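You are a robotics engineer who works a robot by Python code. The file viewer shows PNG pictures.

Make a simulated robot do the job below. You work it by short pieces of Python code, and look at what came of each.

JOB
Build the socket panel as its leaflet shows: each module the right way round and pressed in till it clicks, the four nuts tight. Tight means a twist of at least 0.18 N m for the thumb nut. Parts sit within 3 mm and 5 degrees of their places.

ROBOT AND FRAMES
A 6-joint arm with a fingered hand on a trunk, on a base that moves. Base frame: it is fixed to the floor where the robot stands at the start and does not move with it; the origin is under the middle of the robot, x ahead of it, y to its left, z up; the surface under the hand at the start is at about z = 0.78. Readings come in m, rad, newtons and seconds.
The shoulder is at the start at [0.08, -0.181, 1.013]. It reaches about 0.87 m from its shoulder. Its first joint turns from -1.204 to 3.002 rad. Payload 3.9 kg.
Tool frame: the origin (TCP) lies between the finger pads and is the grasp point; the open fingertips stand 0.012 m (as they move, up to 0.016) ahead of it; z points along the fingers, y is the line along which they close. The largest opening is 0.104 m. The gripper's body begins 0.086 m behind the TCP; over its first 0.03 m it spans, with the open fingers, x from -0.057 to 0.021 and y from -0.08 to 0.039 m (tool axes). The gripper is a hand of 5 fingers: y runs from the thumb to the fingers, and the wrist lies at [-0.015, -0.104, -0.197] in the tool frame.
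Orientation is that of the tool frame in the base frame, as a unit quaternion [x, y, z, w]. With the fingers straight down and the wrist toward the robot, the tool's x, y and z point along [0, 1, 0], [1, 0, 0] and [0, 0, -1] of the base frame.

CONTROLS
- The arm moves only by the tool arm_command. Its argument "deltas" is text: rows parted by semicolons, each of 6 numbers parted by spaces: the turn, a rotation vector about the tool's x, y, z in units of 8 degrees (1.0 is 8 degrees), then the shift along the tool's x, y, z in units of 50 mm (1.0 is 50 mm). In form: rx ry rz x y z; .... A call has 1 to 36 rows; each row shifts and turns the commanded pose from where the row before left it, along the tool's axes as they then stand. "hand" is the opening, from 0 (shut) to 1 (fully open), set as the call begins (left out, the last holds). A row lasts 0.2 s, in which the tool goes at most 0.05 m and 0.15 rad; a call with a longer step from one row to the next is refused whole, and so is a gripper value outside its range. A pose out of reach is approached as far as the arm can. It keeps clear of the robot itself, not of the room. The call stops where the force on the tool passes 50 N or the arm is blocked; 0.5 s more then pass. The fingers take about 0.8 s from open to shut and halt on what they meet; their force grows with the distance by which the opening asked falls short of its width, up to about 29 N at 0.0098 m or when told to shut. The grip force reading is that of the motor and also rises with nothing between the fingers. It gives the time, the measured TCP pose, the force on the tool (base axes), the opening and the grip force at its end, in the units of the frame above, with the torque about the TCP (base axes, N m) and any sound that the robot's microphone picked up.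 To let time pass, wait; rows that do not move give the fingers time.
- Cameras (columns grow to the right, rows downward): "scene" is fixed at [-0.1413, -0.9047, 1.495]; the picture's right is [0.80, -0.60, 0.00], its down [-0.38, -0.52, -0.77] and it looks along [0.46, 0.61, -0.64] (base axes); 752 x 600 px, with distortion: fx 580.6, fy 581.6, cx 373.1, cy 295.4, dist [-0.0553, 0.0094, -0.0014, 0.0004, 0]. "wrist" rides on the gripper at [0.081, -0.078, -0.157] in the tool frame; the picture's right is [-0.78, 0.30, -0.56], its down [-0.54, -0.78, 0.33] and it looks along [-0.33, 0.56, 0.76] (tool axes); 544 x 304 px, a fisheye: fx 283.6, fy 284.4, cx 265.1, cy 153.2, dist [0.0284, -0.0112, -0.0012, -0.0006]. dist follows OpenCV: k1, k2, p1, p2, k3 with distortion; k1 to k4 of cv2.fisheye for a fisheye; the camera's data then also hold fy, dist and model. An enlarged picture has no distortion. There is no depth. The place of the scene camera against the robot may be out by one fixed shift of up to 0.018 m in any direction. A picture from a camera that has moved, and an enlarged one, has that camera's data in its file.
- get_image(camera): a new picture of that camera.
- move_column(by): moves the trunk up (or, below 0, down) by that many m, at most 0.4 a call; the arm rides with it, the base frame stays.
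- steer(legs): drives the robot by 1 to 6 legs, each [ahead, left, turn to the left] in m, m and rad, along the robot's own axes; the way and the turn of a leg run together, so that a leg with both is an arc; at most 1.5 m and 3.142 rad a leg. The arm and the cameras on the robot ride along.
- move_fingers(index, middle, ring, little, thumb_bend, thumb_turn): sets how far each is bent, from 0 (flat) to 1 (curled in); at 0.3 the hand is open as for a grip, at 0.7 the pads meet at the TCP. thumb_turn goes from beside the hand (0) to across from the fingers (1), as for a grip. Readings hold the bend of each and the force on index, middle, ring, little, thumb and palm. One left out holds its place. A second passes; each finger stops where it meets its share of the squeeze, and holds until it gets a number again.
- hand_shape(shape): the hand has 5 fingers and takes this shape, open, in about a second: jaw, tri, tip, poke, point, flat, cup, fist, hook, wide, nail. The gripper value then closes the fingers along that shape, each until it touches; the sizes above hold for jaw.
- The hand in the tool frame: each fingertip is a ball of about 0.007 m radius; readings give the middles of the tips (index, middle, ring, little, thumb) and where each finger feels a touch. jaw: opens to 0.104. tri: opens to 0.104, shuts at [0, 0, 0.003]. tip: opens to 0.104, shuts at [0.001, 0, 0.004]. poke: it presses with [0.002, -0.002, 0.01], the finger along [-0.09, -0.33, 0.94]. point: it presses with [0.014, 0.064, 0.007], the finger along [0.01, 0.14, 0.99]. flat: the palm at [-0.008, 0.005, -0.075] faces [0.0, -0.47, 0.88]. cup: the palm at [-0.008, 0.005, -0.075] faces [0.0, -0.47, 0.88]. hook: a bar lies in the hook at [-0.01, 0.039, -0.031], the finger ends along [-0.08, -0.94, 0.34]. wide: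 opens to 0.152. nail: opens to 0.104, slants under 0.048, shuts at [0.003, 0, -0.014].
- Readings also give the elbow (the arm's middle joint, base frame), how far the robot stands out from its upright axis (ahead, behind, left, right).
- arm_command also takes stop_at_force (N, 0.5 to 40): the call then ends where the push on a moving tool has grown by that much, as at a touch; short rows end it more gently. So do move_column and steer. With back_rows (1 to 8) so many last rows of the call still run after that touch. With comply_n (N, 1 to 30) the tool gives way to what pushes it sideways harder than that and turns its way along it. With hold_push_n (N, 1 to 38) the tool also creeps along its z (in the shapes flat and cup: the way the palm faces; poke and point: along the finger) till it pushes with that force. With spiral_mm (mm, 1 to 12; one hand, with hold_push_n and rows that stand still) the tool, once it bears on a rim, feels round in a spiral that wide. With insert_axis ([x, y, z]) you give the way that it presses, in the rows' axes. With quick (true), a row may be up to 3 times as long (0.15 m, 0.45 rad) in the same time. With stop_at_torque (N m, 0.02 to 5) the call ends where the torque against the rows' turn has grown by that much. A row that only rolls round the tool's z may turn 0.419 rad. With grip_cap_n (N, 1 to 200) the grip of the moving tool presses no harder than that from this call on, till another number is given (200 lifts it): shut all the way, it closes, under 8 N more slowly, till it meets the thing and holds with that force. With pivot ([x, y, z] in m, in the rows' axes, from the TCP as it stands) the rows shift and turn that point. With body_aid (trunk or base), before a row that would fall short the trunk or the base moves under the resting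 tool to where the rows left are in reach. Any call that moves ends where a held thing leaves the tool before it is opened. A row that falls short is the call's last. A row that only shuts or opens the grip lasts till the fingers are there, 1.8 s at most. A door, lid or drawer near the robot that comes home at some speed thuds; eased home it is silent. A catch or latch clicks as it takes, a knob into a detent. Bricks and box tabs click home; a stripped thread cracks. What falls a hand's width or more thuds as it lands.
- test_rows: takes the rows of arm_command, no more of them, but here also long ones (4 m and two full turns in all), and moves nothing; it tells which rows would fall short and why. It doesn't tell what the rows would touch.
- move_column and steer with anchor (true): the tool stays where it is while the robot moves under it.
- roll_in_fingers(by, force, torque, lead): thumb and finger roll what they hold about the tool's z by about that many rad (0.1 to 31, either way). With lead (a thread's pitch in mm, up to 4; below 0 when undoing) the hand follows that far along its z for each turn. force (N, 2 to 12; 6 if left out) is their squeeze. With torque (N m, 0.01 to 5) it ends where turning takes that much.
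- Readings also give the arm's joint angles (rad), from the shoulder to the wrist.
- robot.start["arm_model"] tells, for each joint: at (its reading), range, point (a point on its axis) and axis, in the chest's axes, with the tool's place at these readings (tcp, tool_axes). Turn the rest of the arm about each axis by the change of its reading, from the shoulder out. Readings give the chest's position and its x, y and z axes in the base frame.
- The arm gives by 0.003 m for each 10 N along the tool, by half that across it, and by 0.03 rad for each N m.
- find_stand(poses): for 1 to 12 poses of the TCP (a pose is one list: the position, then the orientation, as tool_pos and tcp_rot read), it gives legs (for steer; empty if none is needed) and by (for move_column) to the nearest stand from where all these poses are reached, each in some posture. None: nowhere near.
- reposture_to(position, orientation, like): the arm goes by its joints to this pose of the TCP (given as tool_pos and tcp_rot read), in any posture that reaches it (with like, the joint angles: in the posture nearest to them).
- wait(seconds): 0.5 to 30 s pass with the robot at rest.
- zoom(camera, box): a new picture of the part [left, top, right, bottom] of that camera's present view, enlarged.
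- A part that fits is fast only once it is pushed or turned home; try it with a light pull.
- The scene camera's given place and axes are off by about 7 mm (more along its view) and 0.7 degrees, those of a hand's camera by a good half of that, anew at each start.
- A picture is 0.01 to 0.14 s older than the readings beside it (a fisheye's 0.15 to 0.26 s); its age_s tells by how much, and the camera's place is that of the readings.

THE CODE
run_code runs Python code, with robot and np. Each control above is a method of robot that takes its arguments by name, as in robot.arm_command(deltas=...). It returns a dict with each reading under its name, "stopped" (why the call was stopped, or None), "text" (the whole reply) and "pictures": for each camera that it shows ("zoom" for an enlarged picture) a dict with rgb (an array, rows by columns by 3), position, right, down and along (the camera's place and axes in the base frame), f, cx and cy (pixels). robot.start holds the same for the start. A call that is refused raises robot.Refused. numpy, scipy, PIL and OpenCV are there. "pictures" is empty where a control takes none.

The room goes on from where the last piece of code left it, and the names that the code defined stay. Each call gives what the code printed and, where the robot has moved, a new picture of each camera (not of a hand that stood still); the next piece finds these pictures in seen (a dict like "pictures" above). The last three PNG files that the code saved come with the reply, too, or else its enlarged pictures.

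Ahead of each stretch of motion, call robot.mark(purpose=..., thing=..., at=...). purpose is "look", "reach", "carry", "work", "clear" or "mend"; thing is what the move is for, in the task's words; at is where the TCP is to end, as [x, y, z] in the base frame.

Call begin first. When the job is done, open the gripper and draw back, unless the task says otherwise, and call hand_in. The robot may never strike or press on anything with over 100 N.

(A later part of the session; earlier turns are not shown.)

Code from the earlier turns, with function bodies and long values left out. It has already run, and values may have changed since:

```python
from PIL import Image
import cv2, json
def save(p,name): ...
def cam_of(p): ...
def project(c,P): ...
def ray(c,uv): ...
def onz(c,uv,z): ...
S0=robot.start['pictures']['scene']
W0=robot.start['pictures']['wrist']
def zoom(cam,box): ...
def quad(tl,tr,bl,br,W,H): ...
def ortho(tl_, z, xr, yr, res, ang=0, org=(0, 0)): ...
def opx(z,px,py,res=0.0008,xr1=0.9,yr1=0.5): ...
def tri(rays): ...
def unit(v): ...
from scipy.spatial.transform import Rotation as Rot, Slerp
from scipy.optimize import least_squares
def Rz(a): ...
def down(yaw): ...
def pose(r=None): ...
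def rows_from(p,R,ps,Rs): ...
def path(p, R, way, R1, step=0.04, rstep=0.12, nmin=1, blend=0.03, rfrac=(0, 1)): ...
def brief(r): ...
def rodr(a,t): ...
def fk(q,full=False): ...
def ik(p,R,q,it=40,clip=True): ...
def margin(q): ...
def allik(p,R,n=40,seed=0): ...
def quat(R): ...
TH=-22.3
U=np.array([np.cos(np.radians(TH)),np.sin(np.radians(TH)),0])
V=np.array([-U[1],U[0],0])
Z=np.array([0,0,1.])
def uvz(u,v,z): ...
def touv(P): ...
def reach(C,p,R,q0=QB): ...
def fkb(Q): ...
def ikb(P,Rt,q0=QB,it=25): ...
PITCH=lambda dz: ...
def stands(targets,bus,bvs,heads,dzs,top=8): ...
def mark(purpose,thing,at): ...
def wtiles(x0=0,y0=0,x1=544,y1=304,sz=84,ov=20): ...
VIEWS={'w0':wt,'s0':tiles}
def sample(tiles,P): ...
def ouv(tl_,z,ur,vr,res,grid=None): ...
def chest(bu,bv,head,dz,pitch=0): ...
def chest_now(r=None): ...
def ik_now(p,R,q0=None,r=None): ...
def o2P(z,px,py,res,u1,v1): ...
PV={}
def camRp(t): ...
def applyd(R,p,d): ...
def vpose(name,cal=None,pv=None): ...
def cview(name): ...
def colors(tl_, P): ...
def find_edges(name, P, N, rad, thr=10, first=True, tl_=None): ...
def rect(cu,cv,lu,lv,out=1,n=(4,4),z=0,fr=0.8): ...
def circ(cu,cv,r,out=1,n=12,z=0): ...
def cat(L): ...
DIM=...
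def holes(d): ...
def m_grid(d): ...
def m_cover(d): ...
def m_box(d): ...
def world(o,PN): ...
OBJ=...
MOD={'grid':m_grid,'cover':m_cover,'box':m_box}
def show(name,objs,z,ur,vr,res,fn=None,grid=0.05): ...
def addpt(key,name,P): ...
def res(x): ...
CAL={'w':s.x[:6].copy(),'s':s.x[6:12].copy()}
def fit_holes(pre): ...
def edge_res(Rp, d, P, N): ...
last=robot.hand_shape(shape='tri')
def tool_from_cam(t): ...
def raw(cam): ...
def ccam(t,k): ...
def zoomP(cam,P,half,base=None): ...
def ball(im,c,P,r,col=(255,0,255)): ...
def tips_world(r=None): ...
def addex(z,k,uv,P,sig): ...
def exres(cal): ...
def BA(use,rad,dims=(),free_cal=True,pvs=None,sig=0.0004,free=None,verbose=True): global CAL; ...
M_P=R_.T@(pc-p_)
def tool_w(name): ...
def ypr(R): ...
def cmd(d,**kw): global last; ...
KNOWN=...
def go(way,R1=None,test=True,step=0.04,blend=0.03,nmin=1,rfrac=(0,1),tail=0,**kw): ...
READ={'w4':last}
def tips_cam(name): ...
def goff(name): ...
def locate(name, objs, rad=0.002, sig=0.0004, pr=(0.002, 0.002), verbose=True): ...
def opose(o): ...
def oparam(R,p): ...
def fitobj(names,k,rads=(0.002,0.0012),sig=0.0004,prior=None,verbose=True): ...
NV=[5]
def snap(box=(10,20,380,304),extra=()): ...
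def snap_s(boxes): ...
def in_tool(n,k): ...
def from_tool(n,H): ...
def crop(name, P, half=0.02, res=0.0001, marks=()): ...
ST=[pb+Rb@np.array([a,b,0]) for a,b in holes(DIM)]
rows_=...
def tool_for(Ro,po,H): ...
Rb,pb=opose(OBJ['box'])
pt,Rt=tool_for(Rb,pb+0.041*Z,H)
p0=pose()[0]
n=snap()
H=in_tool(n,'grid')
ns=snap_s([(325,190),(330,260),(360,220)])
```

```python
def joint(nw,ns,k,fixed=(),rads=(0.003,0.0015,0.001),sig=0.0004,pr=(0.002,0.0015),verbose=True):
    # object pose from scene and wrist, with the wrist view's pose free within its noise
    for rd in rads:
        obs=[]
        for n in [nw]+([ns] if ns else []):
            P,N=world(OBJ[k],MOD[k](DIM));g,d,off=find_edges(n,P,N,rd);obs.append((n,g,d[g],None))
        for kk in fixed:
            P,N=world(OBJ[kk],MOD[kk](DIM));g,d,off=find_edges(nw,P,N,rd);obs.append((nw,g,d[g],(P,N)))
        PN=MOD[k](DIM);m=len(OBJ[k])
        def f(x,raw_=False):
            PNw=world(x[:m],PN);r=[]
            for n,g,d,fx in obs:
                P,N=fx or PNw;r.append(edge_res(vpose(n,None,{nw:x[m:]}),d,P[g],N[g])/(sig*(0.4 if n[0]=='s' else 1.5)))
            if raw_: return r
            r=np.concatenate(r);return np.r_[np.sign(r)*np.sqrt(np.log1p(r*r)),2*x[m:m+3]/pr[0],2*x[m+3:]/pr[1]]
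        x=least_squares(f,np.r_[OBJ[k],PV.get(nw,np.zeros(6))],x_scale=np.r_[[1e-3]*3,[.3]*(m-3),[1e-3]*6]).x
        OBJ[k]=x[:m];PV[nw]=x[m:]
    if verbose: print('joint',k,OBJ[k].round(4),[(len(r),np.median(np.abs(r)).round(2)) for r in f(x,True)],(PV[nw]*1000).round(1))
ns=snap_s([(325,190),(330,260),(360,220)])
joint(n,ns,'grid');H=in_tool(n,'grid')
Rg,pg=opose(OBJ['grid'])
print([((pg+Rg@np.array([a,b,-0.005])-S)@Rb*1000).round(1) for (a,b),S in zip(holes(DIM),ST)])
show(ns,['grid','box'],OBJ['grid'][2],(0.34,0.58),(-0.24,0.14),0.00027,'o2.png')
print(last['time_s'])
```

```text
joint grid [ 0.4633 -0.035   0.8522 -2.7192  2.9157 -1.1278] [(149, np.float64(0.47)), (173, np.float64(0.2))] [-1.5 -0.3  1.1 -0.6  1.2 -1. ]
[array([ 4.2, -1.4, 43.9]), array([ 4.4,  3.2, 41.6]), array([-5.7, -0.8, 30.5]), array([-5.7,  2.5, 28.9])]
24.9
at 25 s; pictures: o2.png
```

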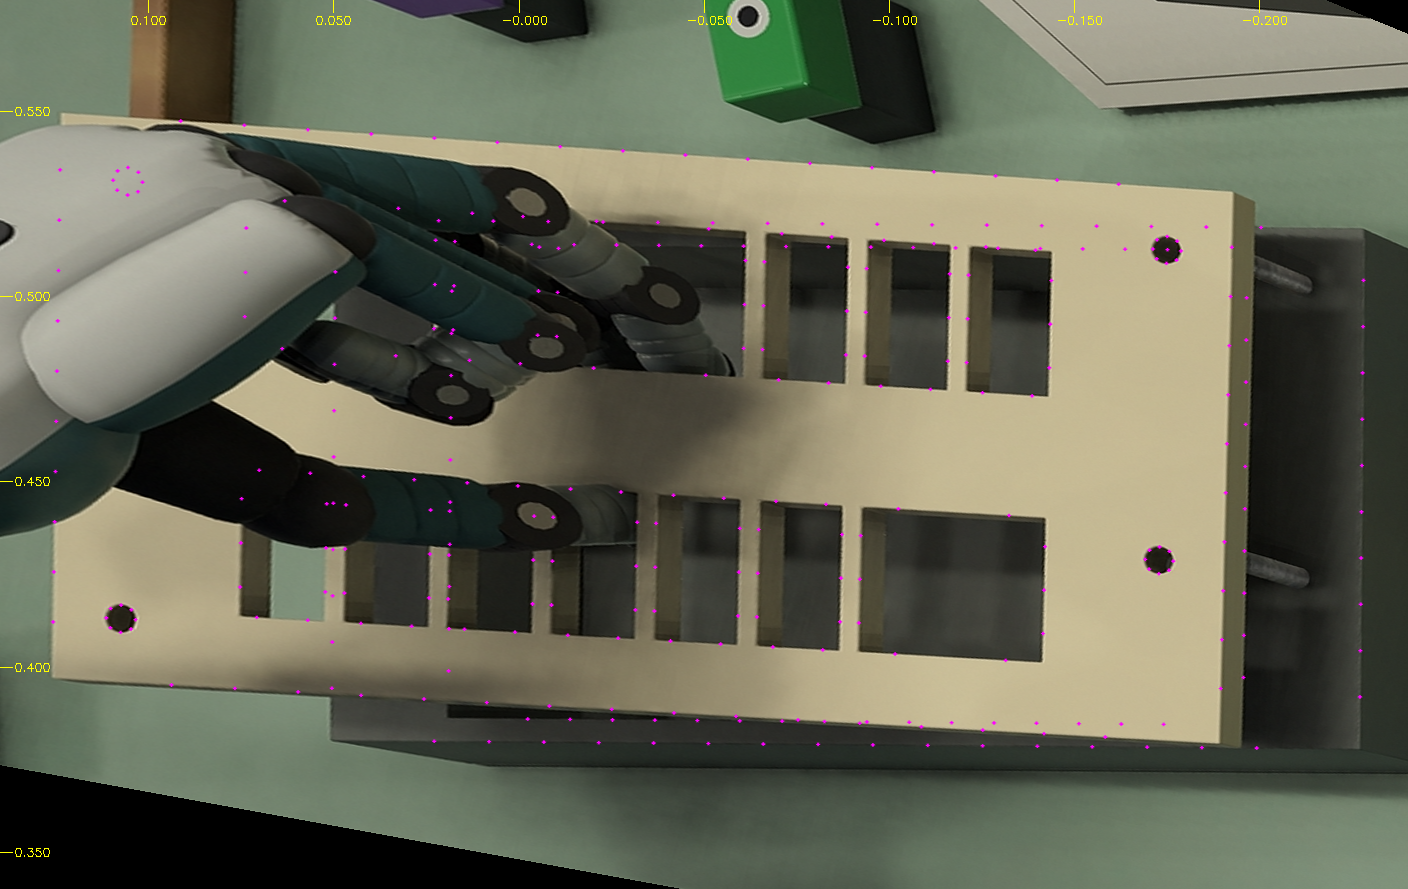

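```python
def gow(n,way,R1=None,test=True,step=0.04,blend=0.03,nmin=1,rfrac=(0,1),tail=0,start=None,**kw):
    # like go, but from the pose that the camera view n gives
    p,R=start or tool_w(n);R1=R if R1 is None else R1
    way=[way] if np.ndim(way)==1 else way
    ps,Rs=path(p,R,way,R1,step=step,blend=blend,nmin=nmin,rfrac=rfrac)
    d=rows_from(p,R,ps+[ps[-1]]*tail,Rs+[Rs[-1]]*tail)
    if test:
        tx=robot.test_rows(deltas=d)['text']
        if not tx.startswith('every row'): print(tx);raise RuntimeError('short')
    return cmd(d,**kw)
KNOWN+=['joints allow']
def holes_off(k,th=0.005):
    Rg,pg=opose(OBJ[k]);print('holes-studs',[((pg+Rg@np.array([a,b,-th])-S)@Rb*1000).round(1).tolist() for (a,b),S in zip(holes(DIM),ST)])
Ra=Rb@Rot.from_euler('zx',[0.3,-0.5],degrees=True).as_matrix()
pt,Rt=tool_for(Ra,pb+0.0335*Z,H)
gow(n,pt,Rt,nmin=2)
n=snap();ns=snap_s([(325,190),(330,260),(360,220)]);OBJ['grid']=from_tool(n,H);fitobj(n,'grid',(0.003,));joint(n,ns,'grid');H=in_tool(n,'grid');holes_off('grid')
p,R=tool_w(n);print('tool err',touv(p-pt)*1000,np.degrees(Rot.from_matrix(R@Rt.T).as_rotvec()))
show(ns,['grid','box'],OBJ['grid'][2],(0.34,0.58),(-0.24,0.14),0.00035,'o2.png')
```

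```text
t 25.7 stop None pos [ 0.4189 -0.202   0.844 ] yaw/pitch/roll [-26.4    4.44  -6.13] F [-0.6, 0.1, -1.8] T [-0.02, 0.02, 0.02] w 0.0257 ff [11.1, 9.7, 0.0, 0.1, 20.8, 0.0] {}
  >> ['touch: [[0.0093, 0.0162, 0.0026], [-0.0098, 0.0172, 0.0039], -, -, [0.0016, -0.0177, 0.0022]]']
fit grid [ 0.4653 -0.0365  0.8436  0.1572 -0.5264 -0.2617] n 158 of 214 med 0.72
joint grid [ 0.4644 -0.0359  0.8446  0.1338 -0.3609 -0.2037] [(149, np.float64(0.46)), (176, np.float64(0.23))] [ 0.1 -2.2  1.3  0.5  0.2 -1.4]
holes-studs [[-1.0, 0.5, 27.9], [-1.0, -0.7, 27.5], [1.7, 0.6, 29.5], [1.8, -0.3, 29.2]]
tool err [ 0.28950846 -0.03215116  0.00824575] [ 0.01770624 -0.17219723  0.36785906]
at 26 s; pictures: scene, wrist, o2.png
```

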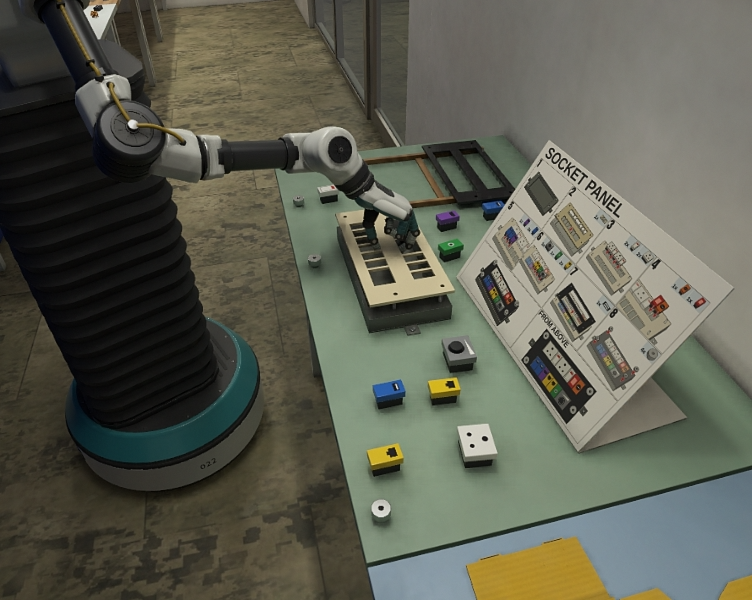

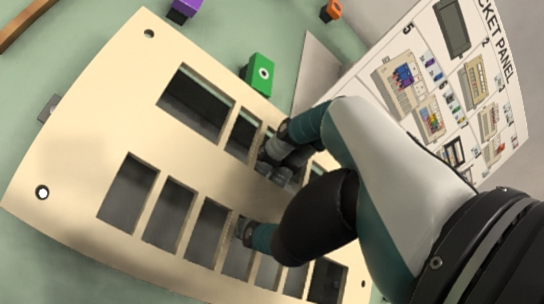

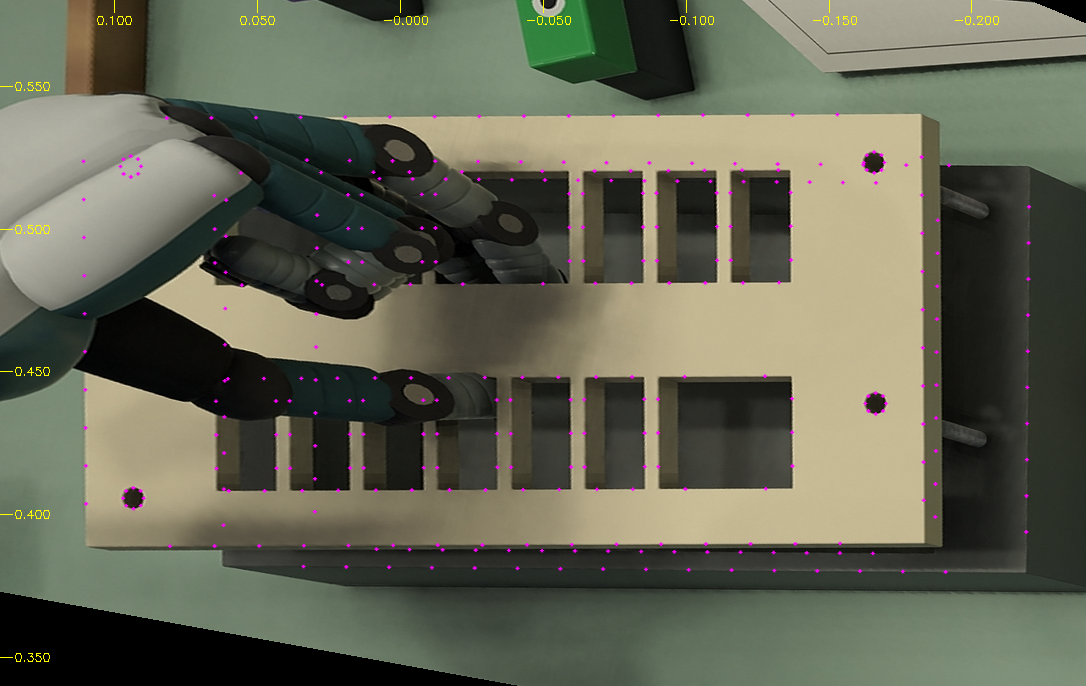

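```python
Ra=Rb@Rot.from_euler('zx',[0.05,-0.1],degrees=True).as_matrix()
p,R=tool_w(n)
ps=[];Rs=[]
for h in[0.0325,0.029,0.024,0.019,0.014,0.009,0.0055,0.004]:
    pt,Rt=tool_for(Ra,pb+h*Z,H);ps.append(pt);Rs.append(Rt)
cmd(rows_from(p,R,ps,Rs),stop_at_force=5)
n=snap();ns=snap_s([(325,190),(330,260),(360,220)]);OBJ['grid']=from_tool(n,H);fitobj(n,'grid',(0.004,0.002));joint(n,ns,'grid');H=in_tool(n,'grid');holes_off('grid')
Image.fromarray(VIEWS[ns][2]['rgb']).save('a.png')
```

```text
t 27.0 stop stopped in row 4: the force on the tool changed by as much as was asked; the commanded pose now lies on the row's line, as far along as the tool got pos [ 0.42   -0.2015  0.838 ] yaw/pitch/roll [-27.22   4.6   -5.9 ] F [0.2, 0.7, -1.7] T [0.02, 0.01, 0.01] w 0.0257 ff [10.9, 10.2, 0.0, 0.0, 20.9, 0.0] {}
  >> ['touch: [[0.0088, 0.015, 0.0025], [-0.0088, 0.0167, 0.004], -, -, [0.0024, -0.0178, 0.0035]]', "stopped in row 4: the force on the tool changed by as much as was asked; the commanded pose now lies on the row's line, as far along as the tool got"]
fit grid [ 0.4656 -0.0369  0.8399 -0.4352 -0.2846 -0.4423] n 153 of 214 med 0.77
joint grid [ 0.4647 -0.0359  0.8402 -0.4735 -0.278  -0.5438] [(145, np.float64(0.5)), (171, np.float64(0.2))] [ 0.1  0.1  1.  -0.8  0.2 -1.1]
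holes-studs [[0.7, 0.0, 24.0], [0.7, 0.0, 22.9], [0.7, 0.0, 25.3], [0.7, 0.0, 24.5]]
at 27 s; pictures: scene, wrist, a.png
```

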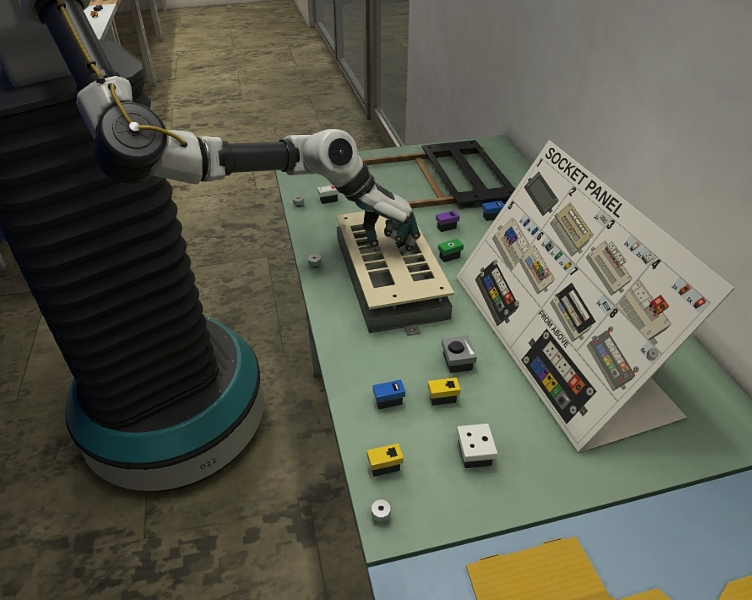

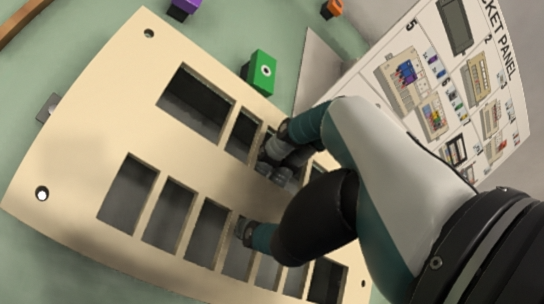

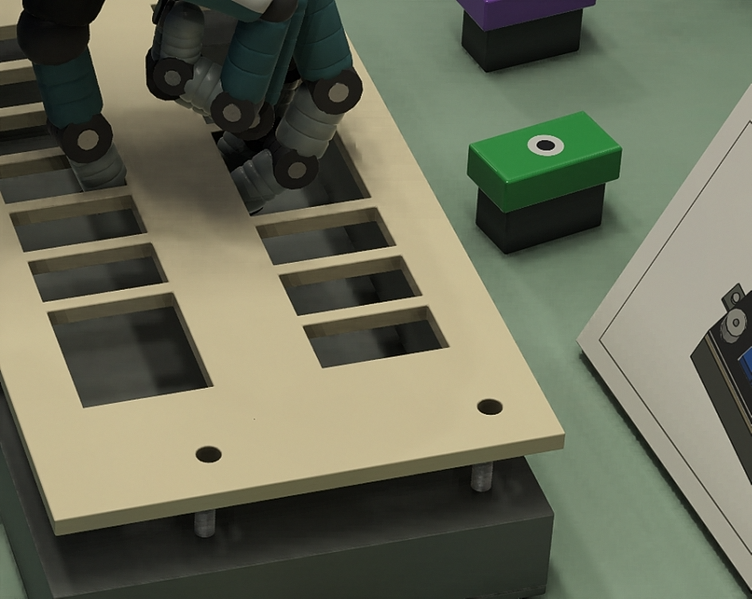

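```python
p,R=tool_w(n)
ps=[];Rs=[]
for h in[0.029,0.026,0.022,0.017,0.012,0.008,0.005,0.003]:
    pt,Rt=tool_for(Rb,pb+h*Z-0.0001*U,H);ps.append(pt);Rs.append(Rt)
cmd(rows_from(p,R,ps,Rs),stop_at_force=7)
n=snap();ns=snap_s([(325,190),(330,260),(360,220)]);OBJ['grid']=from_tool(n,H);fitobj(n,'grid',(0.004,0.002));joint(n,ns,'grid');H=in_tool(n,'grid');holes_off('grid')
Image.fromarray(VIEWS[ns][2]['rgb']).save('a.png')
```

```text
t 28.9 stop None pos [ 0.4185 -0.2025  0.815 ] yaw/pitch/roll [-27.22   5.15  -5.43] F [-1.2, -0.7, 3.3] T [0.01, -0.03, -0.01] w 0.0257 ff [10.7, 10.6, 0.0, 0.1, 21.2, 0.1] {}
  >> ['touch: [[0.0089, 0.0154, 0.0012], [-0.0088, 0.017, 0.0035], -, -, [0.0002, -0.0168, 0.003]]']
fit grid [ 0.466  -0.0375  0.8156 -0.5204  0.0568 -0.0541] n 150 of 214 med 0.88
joint grid [ 0.4641 -0.0361  0.8171 -0.5436  0.0456 -0.0177] [(147, np.float64(0.59)), (171, np.float64(0.19))] [-0.7 -0.2  0.  -0.5  0.4 -2.6]
holes-studs [[0.2, -0.3, 1.1], [0.2, -0.2, 1.1], [-0.1, -0.3, 0.9], [-0.1, -0.2, 0.9]]
at 29 s; pictures: scene, wrist, a.png
```

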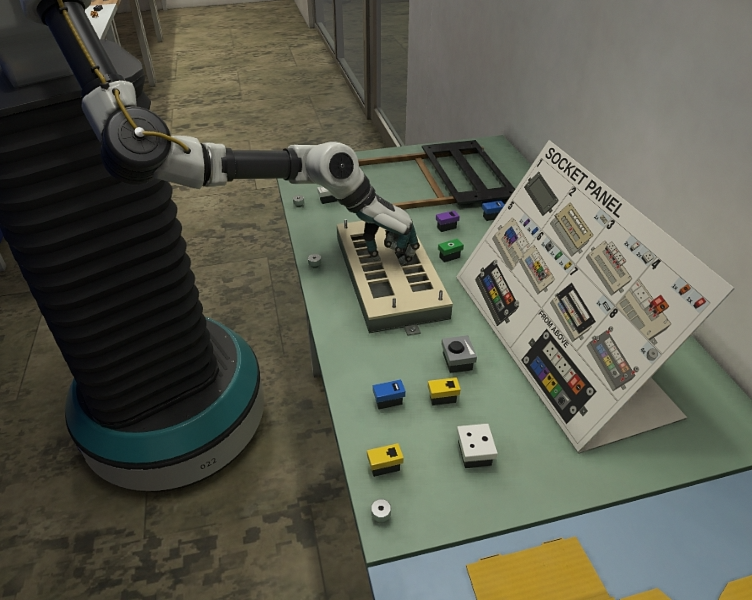

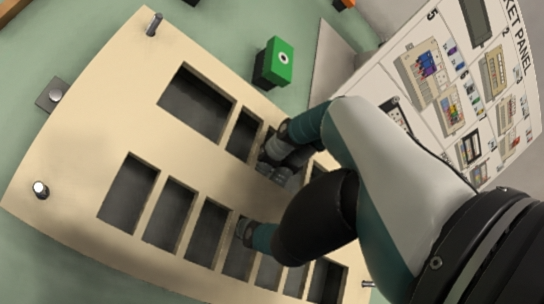

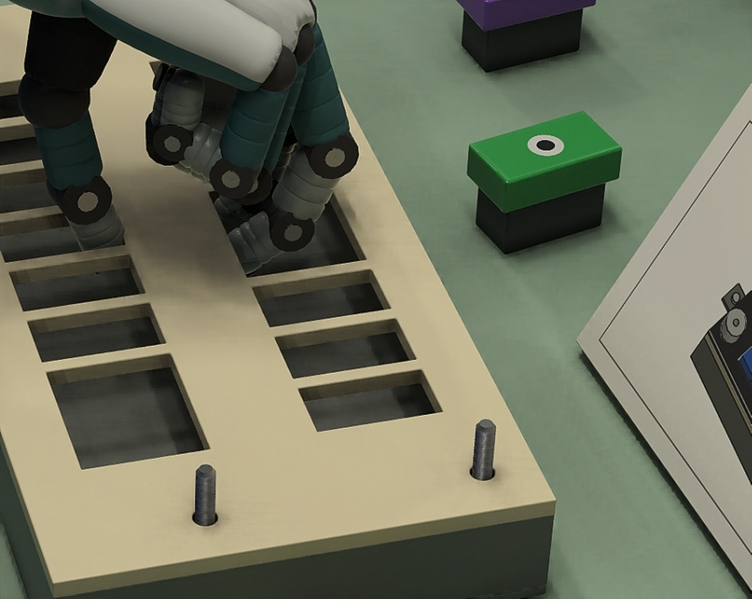

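```python
OBJ['grid']=np.r_[OBJ['grid'][:4]]
DIM.update(ml=0.046,m1=0.025,m2=0.051)
def m_single(d): return rect(0,0,d['ml'],d['m1'],1,(8,5),fr=0.75)
def m_double(d): return rect(0,0,d['ml'],d['m2'],1,(8,8),fr=0.75)
def guess(px,py,view='w1'):
    c0=VIEWS[view][0]['position'];d=unit(o2P(.81,px,py,.00075,1.0,.55)-c0)@camRp(VIEWS[view][0])[0];R,p=vpose(view);d=R@d
    return touv(p+d*(0.8115-p[2])/d[2])
MODS={'sw1':(379,792,4,1),'red':(562,155,3,1),'blue1':(596,342,2,1),'purple':(613,490,7,1),'green':(752,532,11,1),'sockF':(698,247,-6,2),'dim':(1119,646,-2,2),'yel1':(1210,712,-3,1),'blue2':(1190,821,0,1),'sockR':(1353,694,-6,2)}
for k,(a,b,yw,s_) in MODS.items(): OBJ[k]=np.r_[guess(a,b),yw];MOD[k]=m_single if s_==1 else m_double
OBJ['orange']=np.r_[guess(859,172,'w2'),0];MOD['orange']=m_single
R_,p_=vpose('s0');d=R_@(unit(opx(.8,1287,922)-S0['position'])@camRp(S0)[0]);OBJ['yel2']=np.r_[touv(p_+d*(0.8115-p_[2])/d[2]),-2];MOD['yel2']=m_single
def panel(items,res=0.00028,half=0.04,fn='o1.png',ncol=6):
    ims=[]
    for n,k in items:
        o=OBJ[k];im=show(n,[k],o[2],(o[0]-half,o[0]+half),(o[1]-half,o[1]+half),res,grid=None)[:int(2*half/res),:int(2*half/res)].copy();cv2.putText(im,n+' '+k,(4,14),0,0.5,(255,255,0),1);ims.append(im)
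    while len(ims)%ncol: ims.append(ims[0]*0)
    Image.fromarray(np.vstack([np.hstack(ims[i:i+ncol]) for i in range(0,len(ims),ncol)])).save(fn)
MV={'sw1':['w0','w1','w2','s1'],'red':['w0','w1'],'blue1':['w0','w1','w2'],'purple':['w0','w1','w2','s1'],'green':['w0','w1','w2','s1'],'sockF':['w0','w1','w2'],'dim':['w0','w1','s1'],'yel1':['w1','s1'],'blue2':['w0','w1','s1'],'sockR':['w1','s1'],'orange':['w2','w4','w5'],'yel2':['s1']}
for k,ns_ in MV.items(): fitobj(ns_,k,(0.003,0.002),prior=(np.r_[OBJ[k][:2],0.8115,OBJ[k][3]],np.array([.01,.01,.0003,10])))
BA({n:[k for k in MV if n in MV[k] and k not in('yel2','orange')] for n in['w0','w1','w2','s1']},0.0015,['ml','m1','m2'],free_cal=False,pvs=[])
panel([(MV[k][-1],k) for k in MV]+[(MV[k][0],k) for k in MV])
```

```text
fit sw1 [0.4017 0.2713 0.8118 4.3295] n 104 of 104 med 0.99
fit red [0.882  0.1349 0.8114 3.0679] n 52 of 52 med 0.76
fit blue1 [0.7411 0.1092 0.8113 1.6987] n 78 of 78 med 0.71
fit purple [0.6288 0.0947 0.8117 8.2137] n 104 of 104 med 0.68
fit green [ 5.97700e-01 -9.00000e-03  8.11700e-01  1.17014e+01] n 104 of 104 med 0.84
fit sockF [ 0.8103  0.0339  0.8113 -7.066 ] n 96 of 96 med 0.38
fit dim [ 0.5139 -0.2841  0.8114 -4.1138] n 96 of 96 med 1.28
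fit yel1 [ 0.463  -0.3536  0.8118 -5.668 ] n 52 of 52 med 0.48
fit blue2 [ 0.3808 -0.3393  0.8123  1.0622] n 78 of 78 med 3.42
fit sockR [ 0.4754 -0.4587  0.8118 -7.9946] n 64 of 64 med 0.34
fit orange [ 0.8656 -0.0918  0.8123 -0.9669] n 78 of 78 med 0.44
fit yel2 [ 0.3458 -0.4489  0.8114 -1.9295] n 26 of 26 med 3.08
{('w0', 'sw1'): (26, 0.42), ('w0', 'red'): (26, 0.15), ('w0', 'blue1'): (26, 0.24), ('w0', 'purple'): (26, 0.09), ('w0', 'green'): (26, 0.16), ('w0', 'sockF'): (32, 0.41), ('w0', 'dim'): (32, 0.36), ('w0', 'blue2'): (26, 0.52), ('w1', 'sw1'): (26, 0.29), ('w1', 'red'): (26, 0.14), ('w1', 'blue1'): (26, 0.19), ('w1', 'purple'): (26, 0.17), ('w1', 'green'): (26, 0.19), ('w1', 'sockF'): (32, 0.19), ('w1', 'dim'): (32, 0.24), ('w1', 'yel1'): (26, 0.13), ('w1', 'blue2'): (26, 1.52), ('w1', 'sockR'): (32, 0.18), ('w2', 'sw1'): (26, 0.3), ('w2', 'blue1'): (26, 0.64), ('w2', 'purple'): (26, 0.27), ('w2', 'green'): (26, 0.19), ('w2', 'sockF'): (32, 0.79), ('s1', 'sw1'): (26, 0.27), ('s1', 'purple'): (26, 0.31), ('s1', 'green'): (26, 0.25), ('s1', 'dim'): (32, 0.29), ('s1', 'yel1'): (26, 0.25), ('s1', 'blue2'): (26, 0.24), ('s1', 'sockR'): (32, 0.33)}
blue1 [0.741  0.109  0.8116 1.9135]
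blue2 [ 0.3813 -0.3389  0.8124  0.8834]
dim [ 0.5132 -0.2844  0.8119 -4.2403]
green [ 5.98100e-01 -8.90000e-03  8.11800e-01  1.19463e+01]
purple [0.6283 0.0946 0.8119 8.2702]
red [0.882  0.135  0.8113 3.0448]
sockF [ 0.8104  0.0338  0.8114 -6.9795]
sockR [ 0.4748 -0.4586  0.812  -8.0117]
sw1 [0.4022 0.2713 0.8118 4.3146]
yel1 [ 0.4635 -0.3537  0.812  -5.5004]
{'ml': 0.04477, 'm1': 0.02447, 'm2': 0.05051}
{}
at 29 s; pictures: o1.png
```

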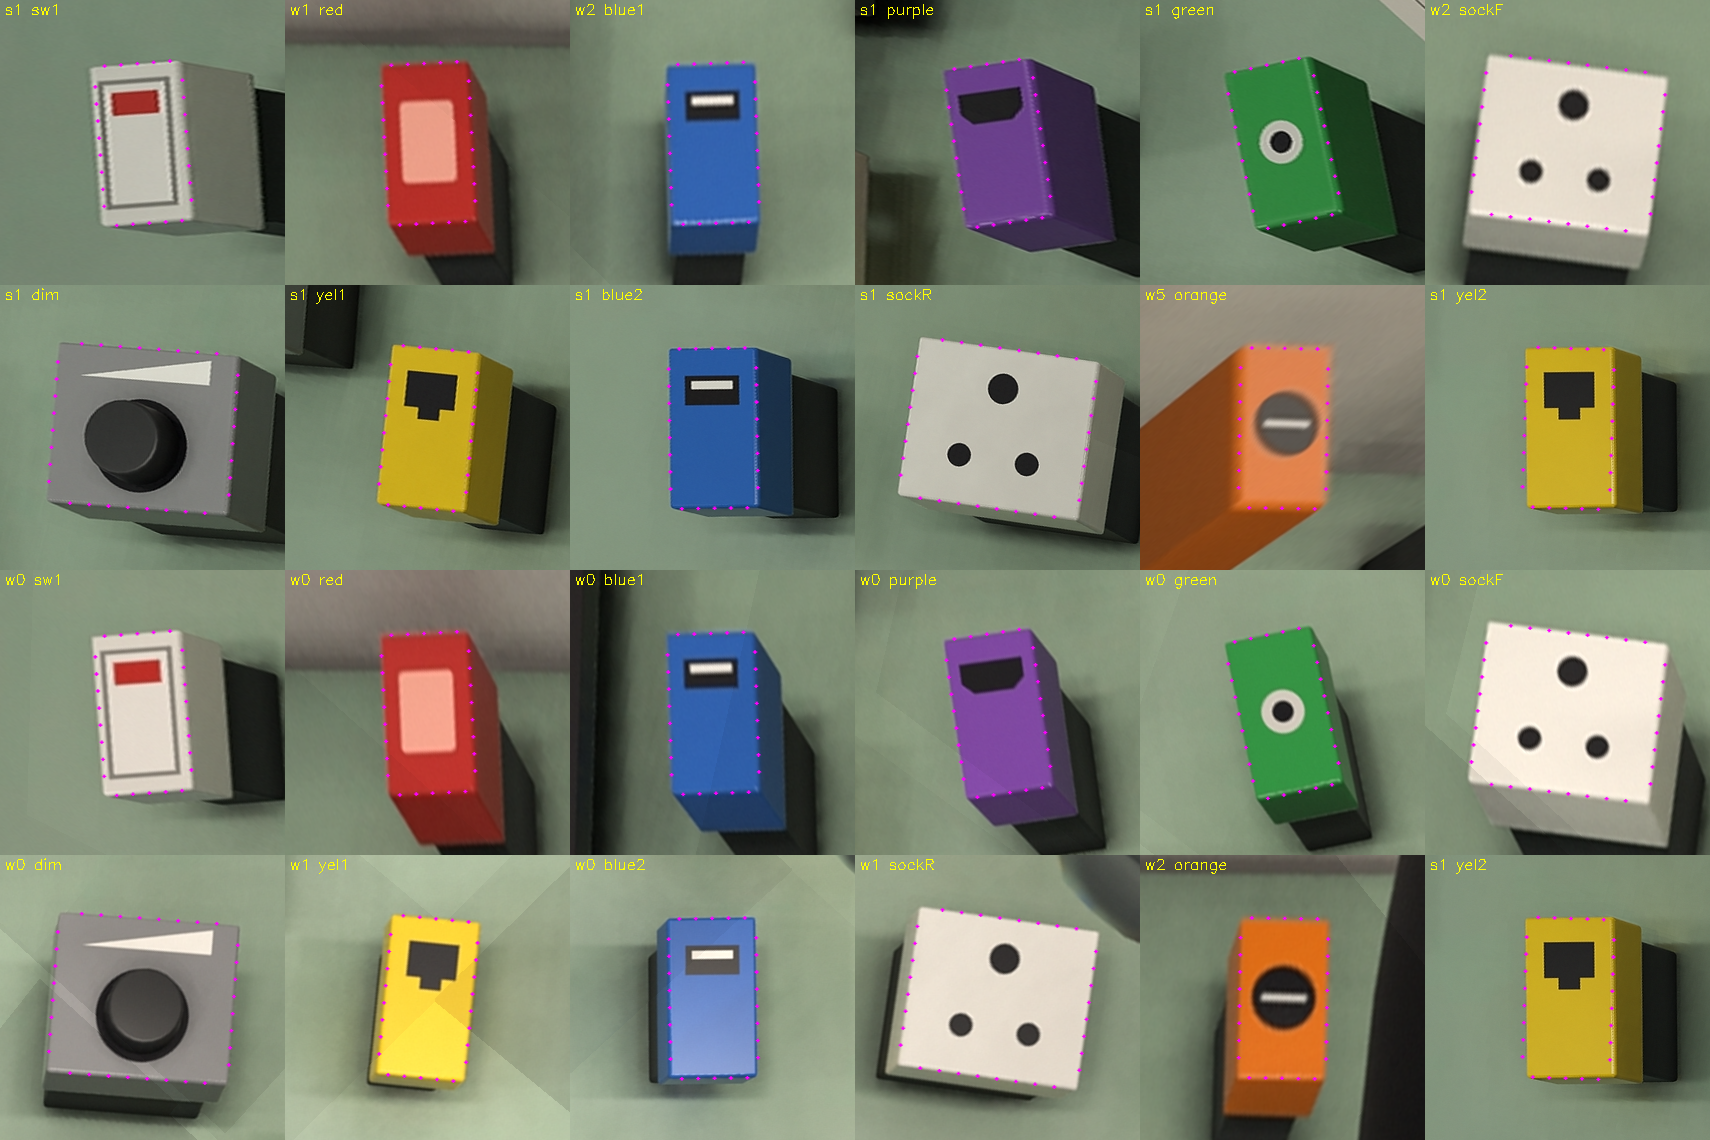

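```python
ims=[show(n,[],0.8118,(0.74,1.0),(-0.45,0.1),0.0004) for n in['w4','w5']]
Image.fromarray(np.vstack(ims)).save('o1.png')
o=OBJ['sw1'];Ro,po=opose(o)
mk=[po+Ro@np.array([-0.0225,-0.0123,-h]) for h in np.arange(0,0.036,0.002)]
o2=OBJ['sockR'];Ro2,po2=opose(o2);mk2=[po2+Ro2@np.array([-0.0225,-0.0253,-h]) for h in np.arange(0,0.036,0.002)]
Image.fromarray(np.hstack([crop('s1',po-0.012*Z,0.035,0.0001,mk),crop('s1',po2-0.012*Z,0.045,0.0001285,mk2)[:700,:700]])).save('a.png')
def vray(name,uv,base):
    R,p=vpose(name);return p,R@(ray(base,[uv])[0]@camRp(base)[0])
def rayo(name,P):
    R,p=vpose(name);R0_,p0=camRp(VIEWS[name][0]);return p,R@(unit(P-p0)@R0_)
LB=tri([vray('s0',(457,277),S0),rayo('w1',o2P(.81,849,561,.00075,1,.55)),rayo('w2',o2P(.81,829,565,.00075,1,.55))])
LT=tri([vray('s0',(549,140),S0),rayo('w1',o2P(.81,751,87,.00075,1,.55))]);print(touv(LB[0]),LB[1],touv(LT[0]),LT[1])
def hit(pd,z): p,d=pd;return p+d*(z-p[2])/d[2]
print('BR',touv(hit(vray('s0',(578,451),S0),0.781)),'TR',touv(hit(vray('s0',(734,288),S0),LT[0][2])),'footR',touv(hit(vray('s0',(687,418),S0),0.782)),'footL',touv(hit(rayo('w2',o2P(.81,810,321,.00075,1,.55)),0.782)))
print('table far',touv(hit(rayo('w2',o2P(.81,300,122,.00075,1,.55)),0.781)),touv(hit(rayo('w1',o2P(.81,118,116,.00075,1,.55)),0.781)),touv(hit(vray('s0',(752,384),S0),0.781)))
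```

```text
[ 0.58666947 -0.07870875  0.78445422] [0.0011016819501844803, 0.0005634320529403119, 0.0006044925034303097] [ 0.73612028 -0.06731889  1.04428882] [5.5154118813660524e-05, 5.515411881356956e-05]
BR [ 0.61832068 -0.49361332  0.781     ] TR [ 0.76527126 -0.48687535  1.04428882] footR [ 0.80622539 -0.48434351  0.782     ] footL [ 0.7769453  -0.06447677  0.782     ]
table far [0.93365326 0.3328016  0.781     ] [0.93560017 0.4961928  0.781     ] [ 0.95233847 -0.45309477  0.781     ]
at 29 s; pictures: o1.png, a.png
```

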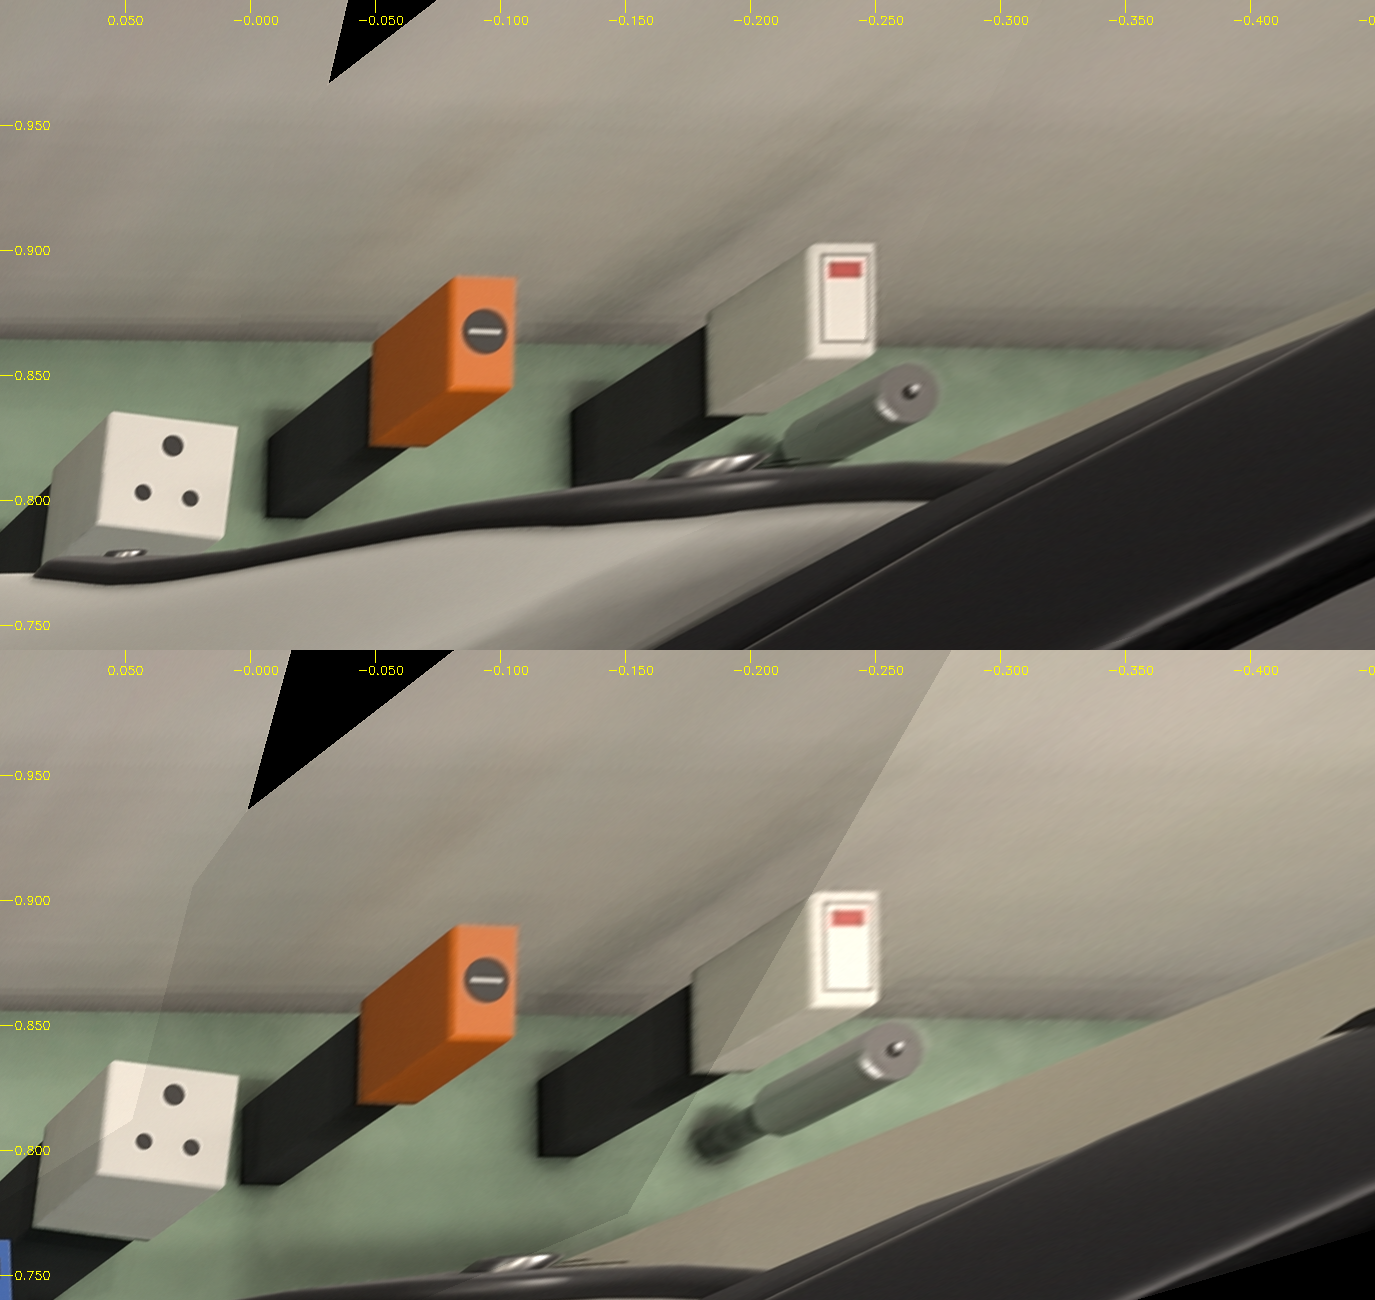

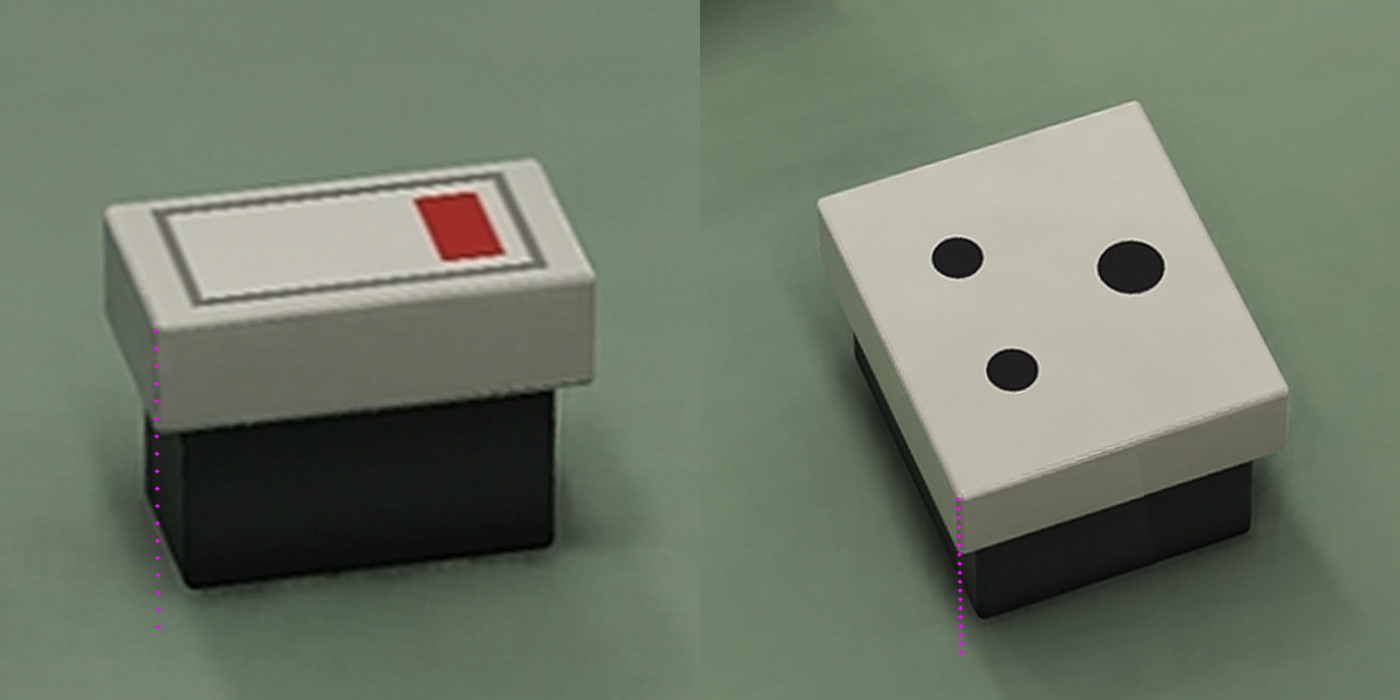

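```python
def arm_pts(r=None):
    r=r or last;Cp,CR=chest_now(r);p,R,pts,axs=fk(np.array(r['joint angles']),True);return Cp+pts@CR.T,axs@CR.T,Cp+CR@p,CR@R
pts,axs,pf,Rf=arm_pts();print(touv(pts).round(3),touv(pf),touv(pose()[0]),last['elbow'],pts[2]);print(((pts-pf)@Rf).round(3),(axs@Rf).round(2))
z=zoom('scene',[190,90,430,282]);im=z['rgb'].copy();c=ccam(z,'s')
for P in pts[2:]: ball(im,c,P,0.05);ball(im,c,P,0.002)
ball(im,c,pose()[0]+pose()[1]@M_P,0.025,(0,255,255))
Image.fromarray(im).resize((1203,958),Image.BICUBIC).save('a.png')
z=zoom('scene',[0,0,400,320]);im=z['rgb'].copy();c=ccam(z,'s')
for P in pts: ball(im,c,P,0.05);ball(im,c,P,0.002)
Image.fromarray(im).resize((1203,958),Image.BICUBIC).save('b.png')
z=zoom('scene',[280,0,560,224]);save(z,'c.png');zc=z
```

```text
[[-6.400e-02  2.700e-01  1.331e+00]
 [-3.700e-02  2.050e-01  1.331e+00]
 [ 6.100e-02  1.000e-03  1.088e+00]
 [ 1.520e-01  1.000e-03  1.044e+00]
 [ 3.660e-01 -7.000e-03  1.018e+00]
 [ 3.970e-01 -1.600e-02  9.730e-01]] [ 0.46195661 -0.02696269  0.81697803] [ 0.46404014 -0.02855257  0.815     ] [0.0581, -0.0197, 1.0905] [ 0.05651702 -0.02181255  1.08752635]
[[ 0.182 -0.567 -0.523]
 [ 0.12  -0.535 -0.516]
 [-0.042 -0.411 -0.254]
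 [-0.028 -0.318 -0.214]
 [-0.015 -0.104 -0.197]
 [-0.015 -0.071 -0.153]] [[-0.88  0.46  0.1 ]
 [-0.46 -0.89  0.02]
 [-0.71  0.36 -0.61]
 [ 0.33  0.93  0.16]
 [-0.89  0.37 -0.28]
 [ 0.    0.6   0.8 ]]
at 29 s; pictures: a.png, b.png, c.png
```

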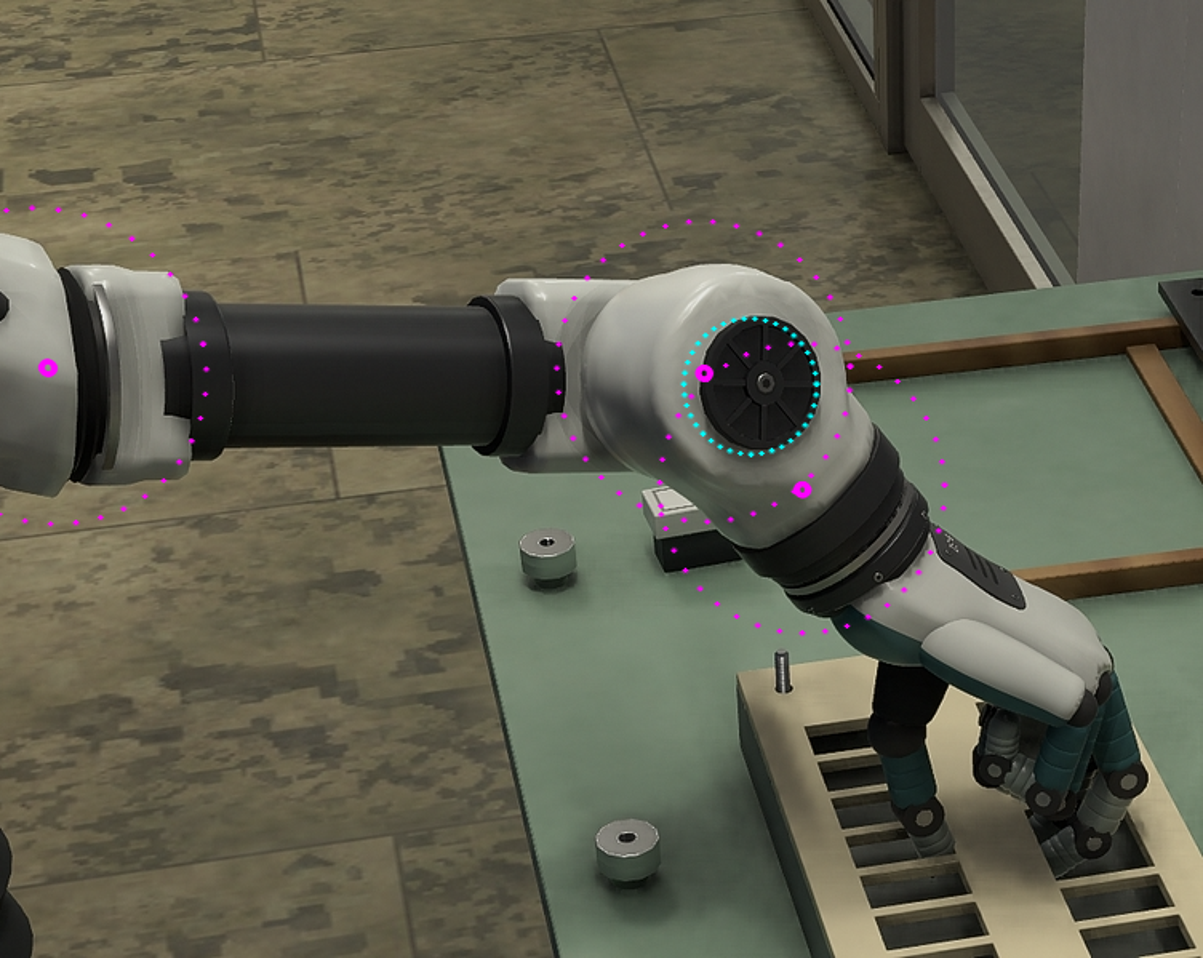

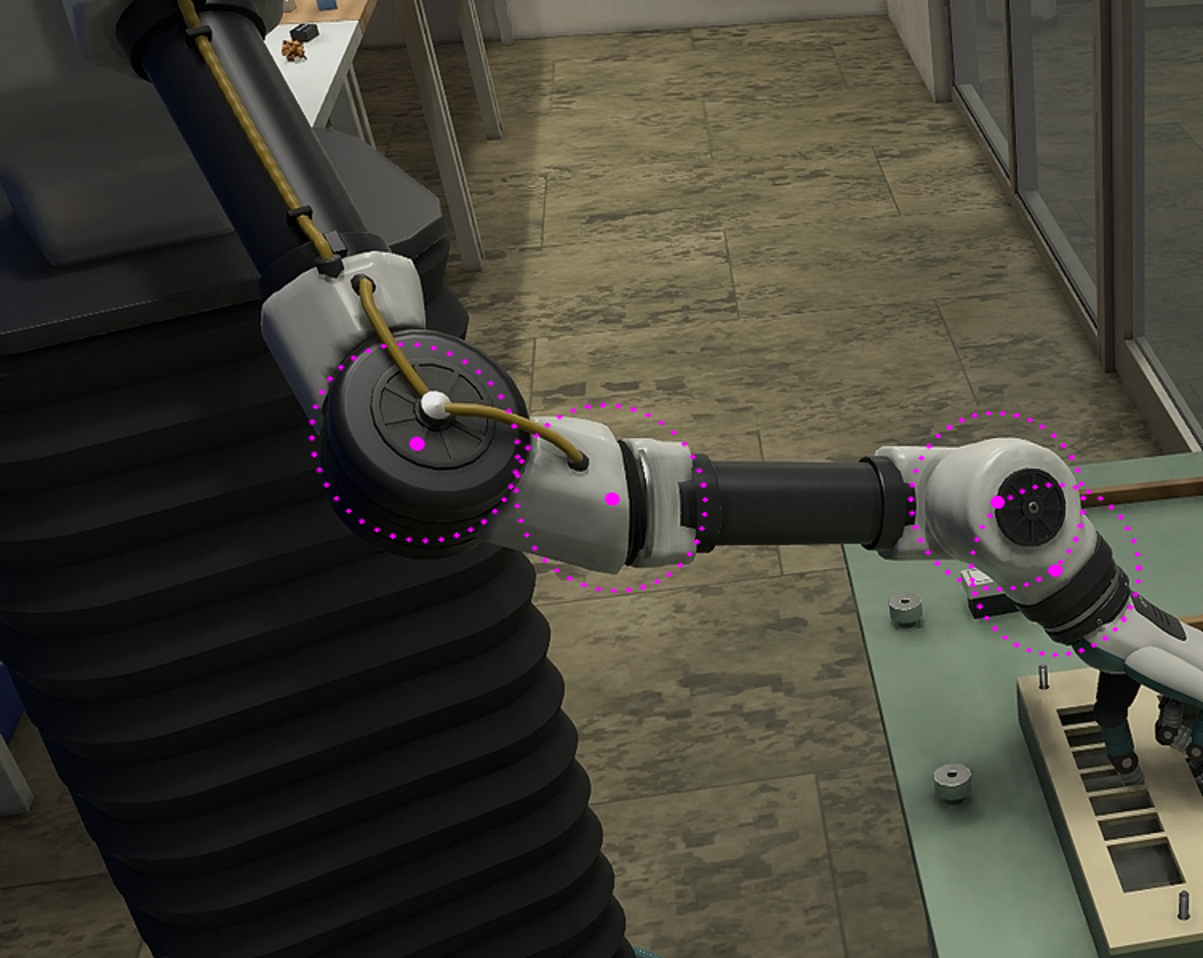

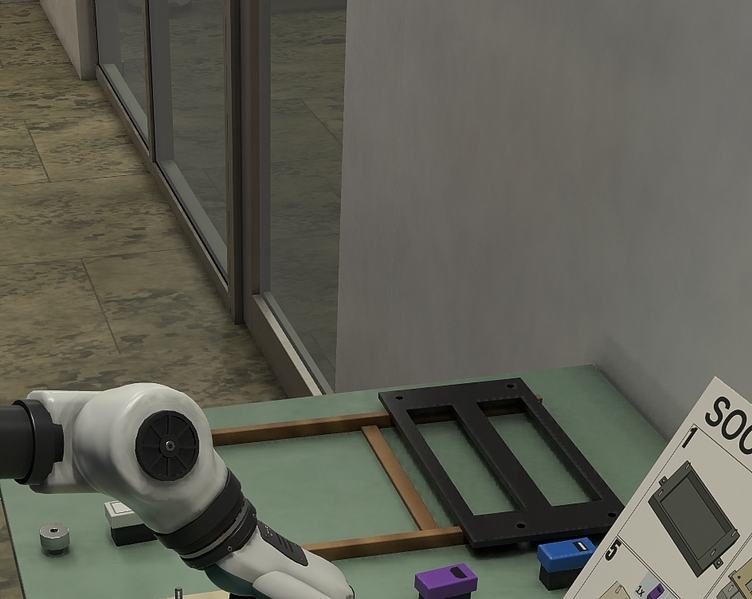

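```python
print('wall',touv(hit(rayo('w2',o2P(.81,40,598,.00075,1,.55)),0)),touv(hit(rayo('w1',o2P(.81,50,518,.00075,1,.55)),0)))
R_,p_=applyd(*camRp(zc),CAL['s'])
for uv in[(80,79),(236,324),(285,395)]: print(touv(hit((p_,R_@(ray(zc,[uv])[0]@camRp(zc)[0])),0)))
print('leg',touv(hit(vray('s0',(316,376),S0),0)),touv(hit(rayo('w2',o2P(.81,315,990,.00075,1,.55)),0)))
z=zoom('scene',[30,250,430,570]);save(z,'a.png');zb=z
Image.fromarray(np.hstack([W0['rgb'][:, :272]])).resize((816,912),Image.BICUBIC).save('b.png')
print(last['robot x, y, heading'])
im=z['rgb'].copy();c=ccam(z,'s');bx,by,_=last['robot x, y, heading']
for h,r_ in[(0.05,0.284),(0.15,0.284),(0.25,0.284)]:
    t=np.linspace(0,2*np.pi,80);
    for q in project(c,np.c_[bx+r_*np.cos(t),by+r_*np.sin(t),h+0*t]): cv2.circle(im,(int(q[0]),int(q[1])),1,(255,0,255),-1)
for x in np.arange(-0.25,0.26,0.05):
    for y in np.arange(-0.2,0.21,0.05):
        q=project(c,[bx+x,by+y,0.25])[0];cv2.circle(im,(int(q[0]),int(q[1])),2 if abs(x)>.01 and abs(y)>.01 else 3,(255,255,0),-1)
Image.fromarray(im).resize((1203,958),Image.BICUBIC).save('a.png')
```

```text
wall [9.44996296e-01 8.93837745e-01 2.22044605e-16] [0.94956977 1.28192206 0.        ]
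[0.97357774 4.57292201 0.        ]
[1.0120838  2.47209937 0.        ]
[1.02720688e+00 2.07929200e+00 2.22044605e-16]
leg [0.34592486 0.4516407  0.        ] [0.34204757 0.46959841 0.        ]
[0.034, 0.3837, -0.001]
at 29 s; pictures: b.png, a.png
```

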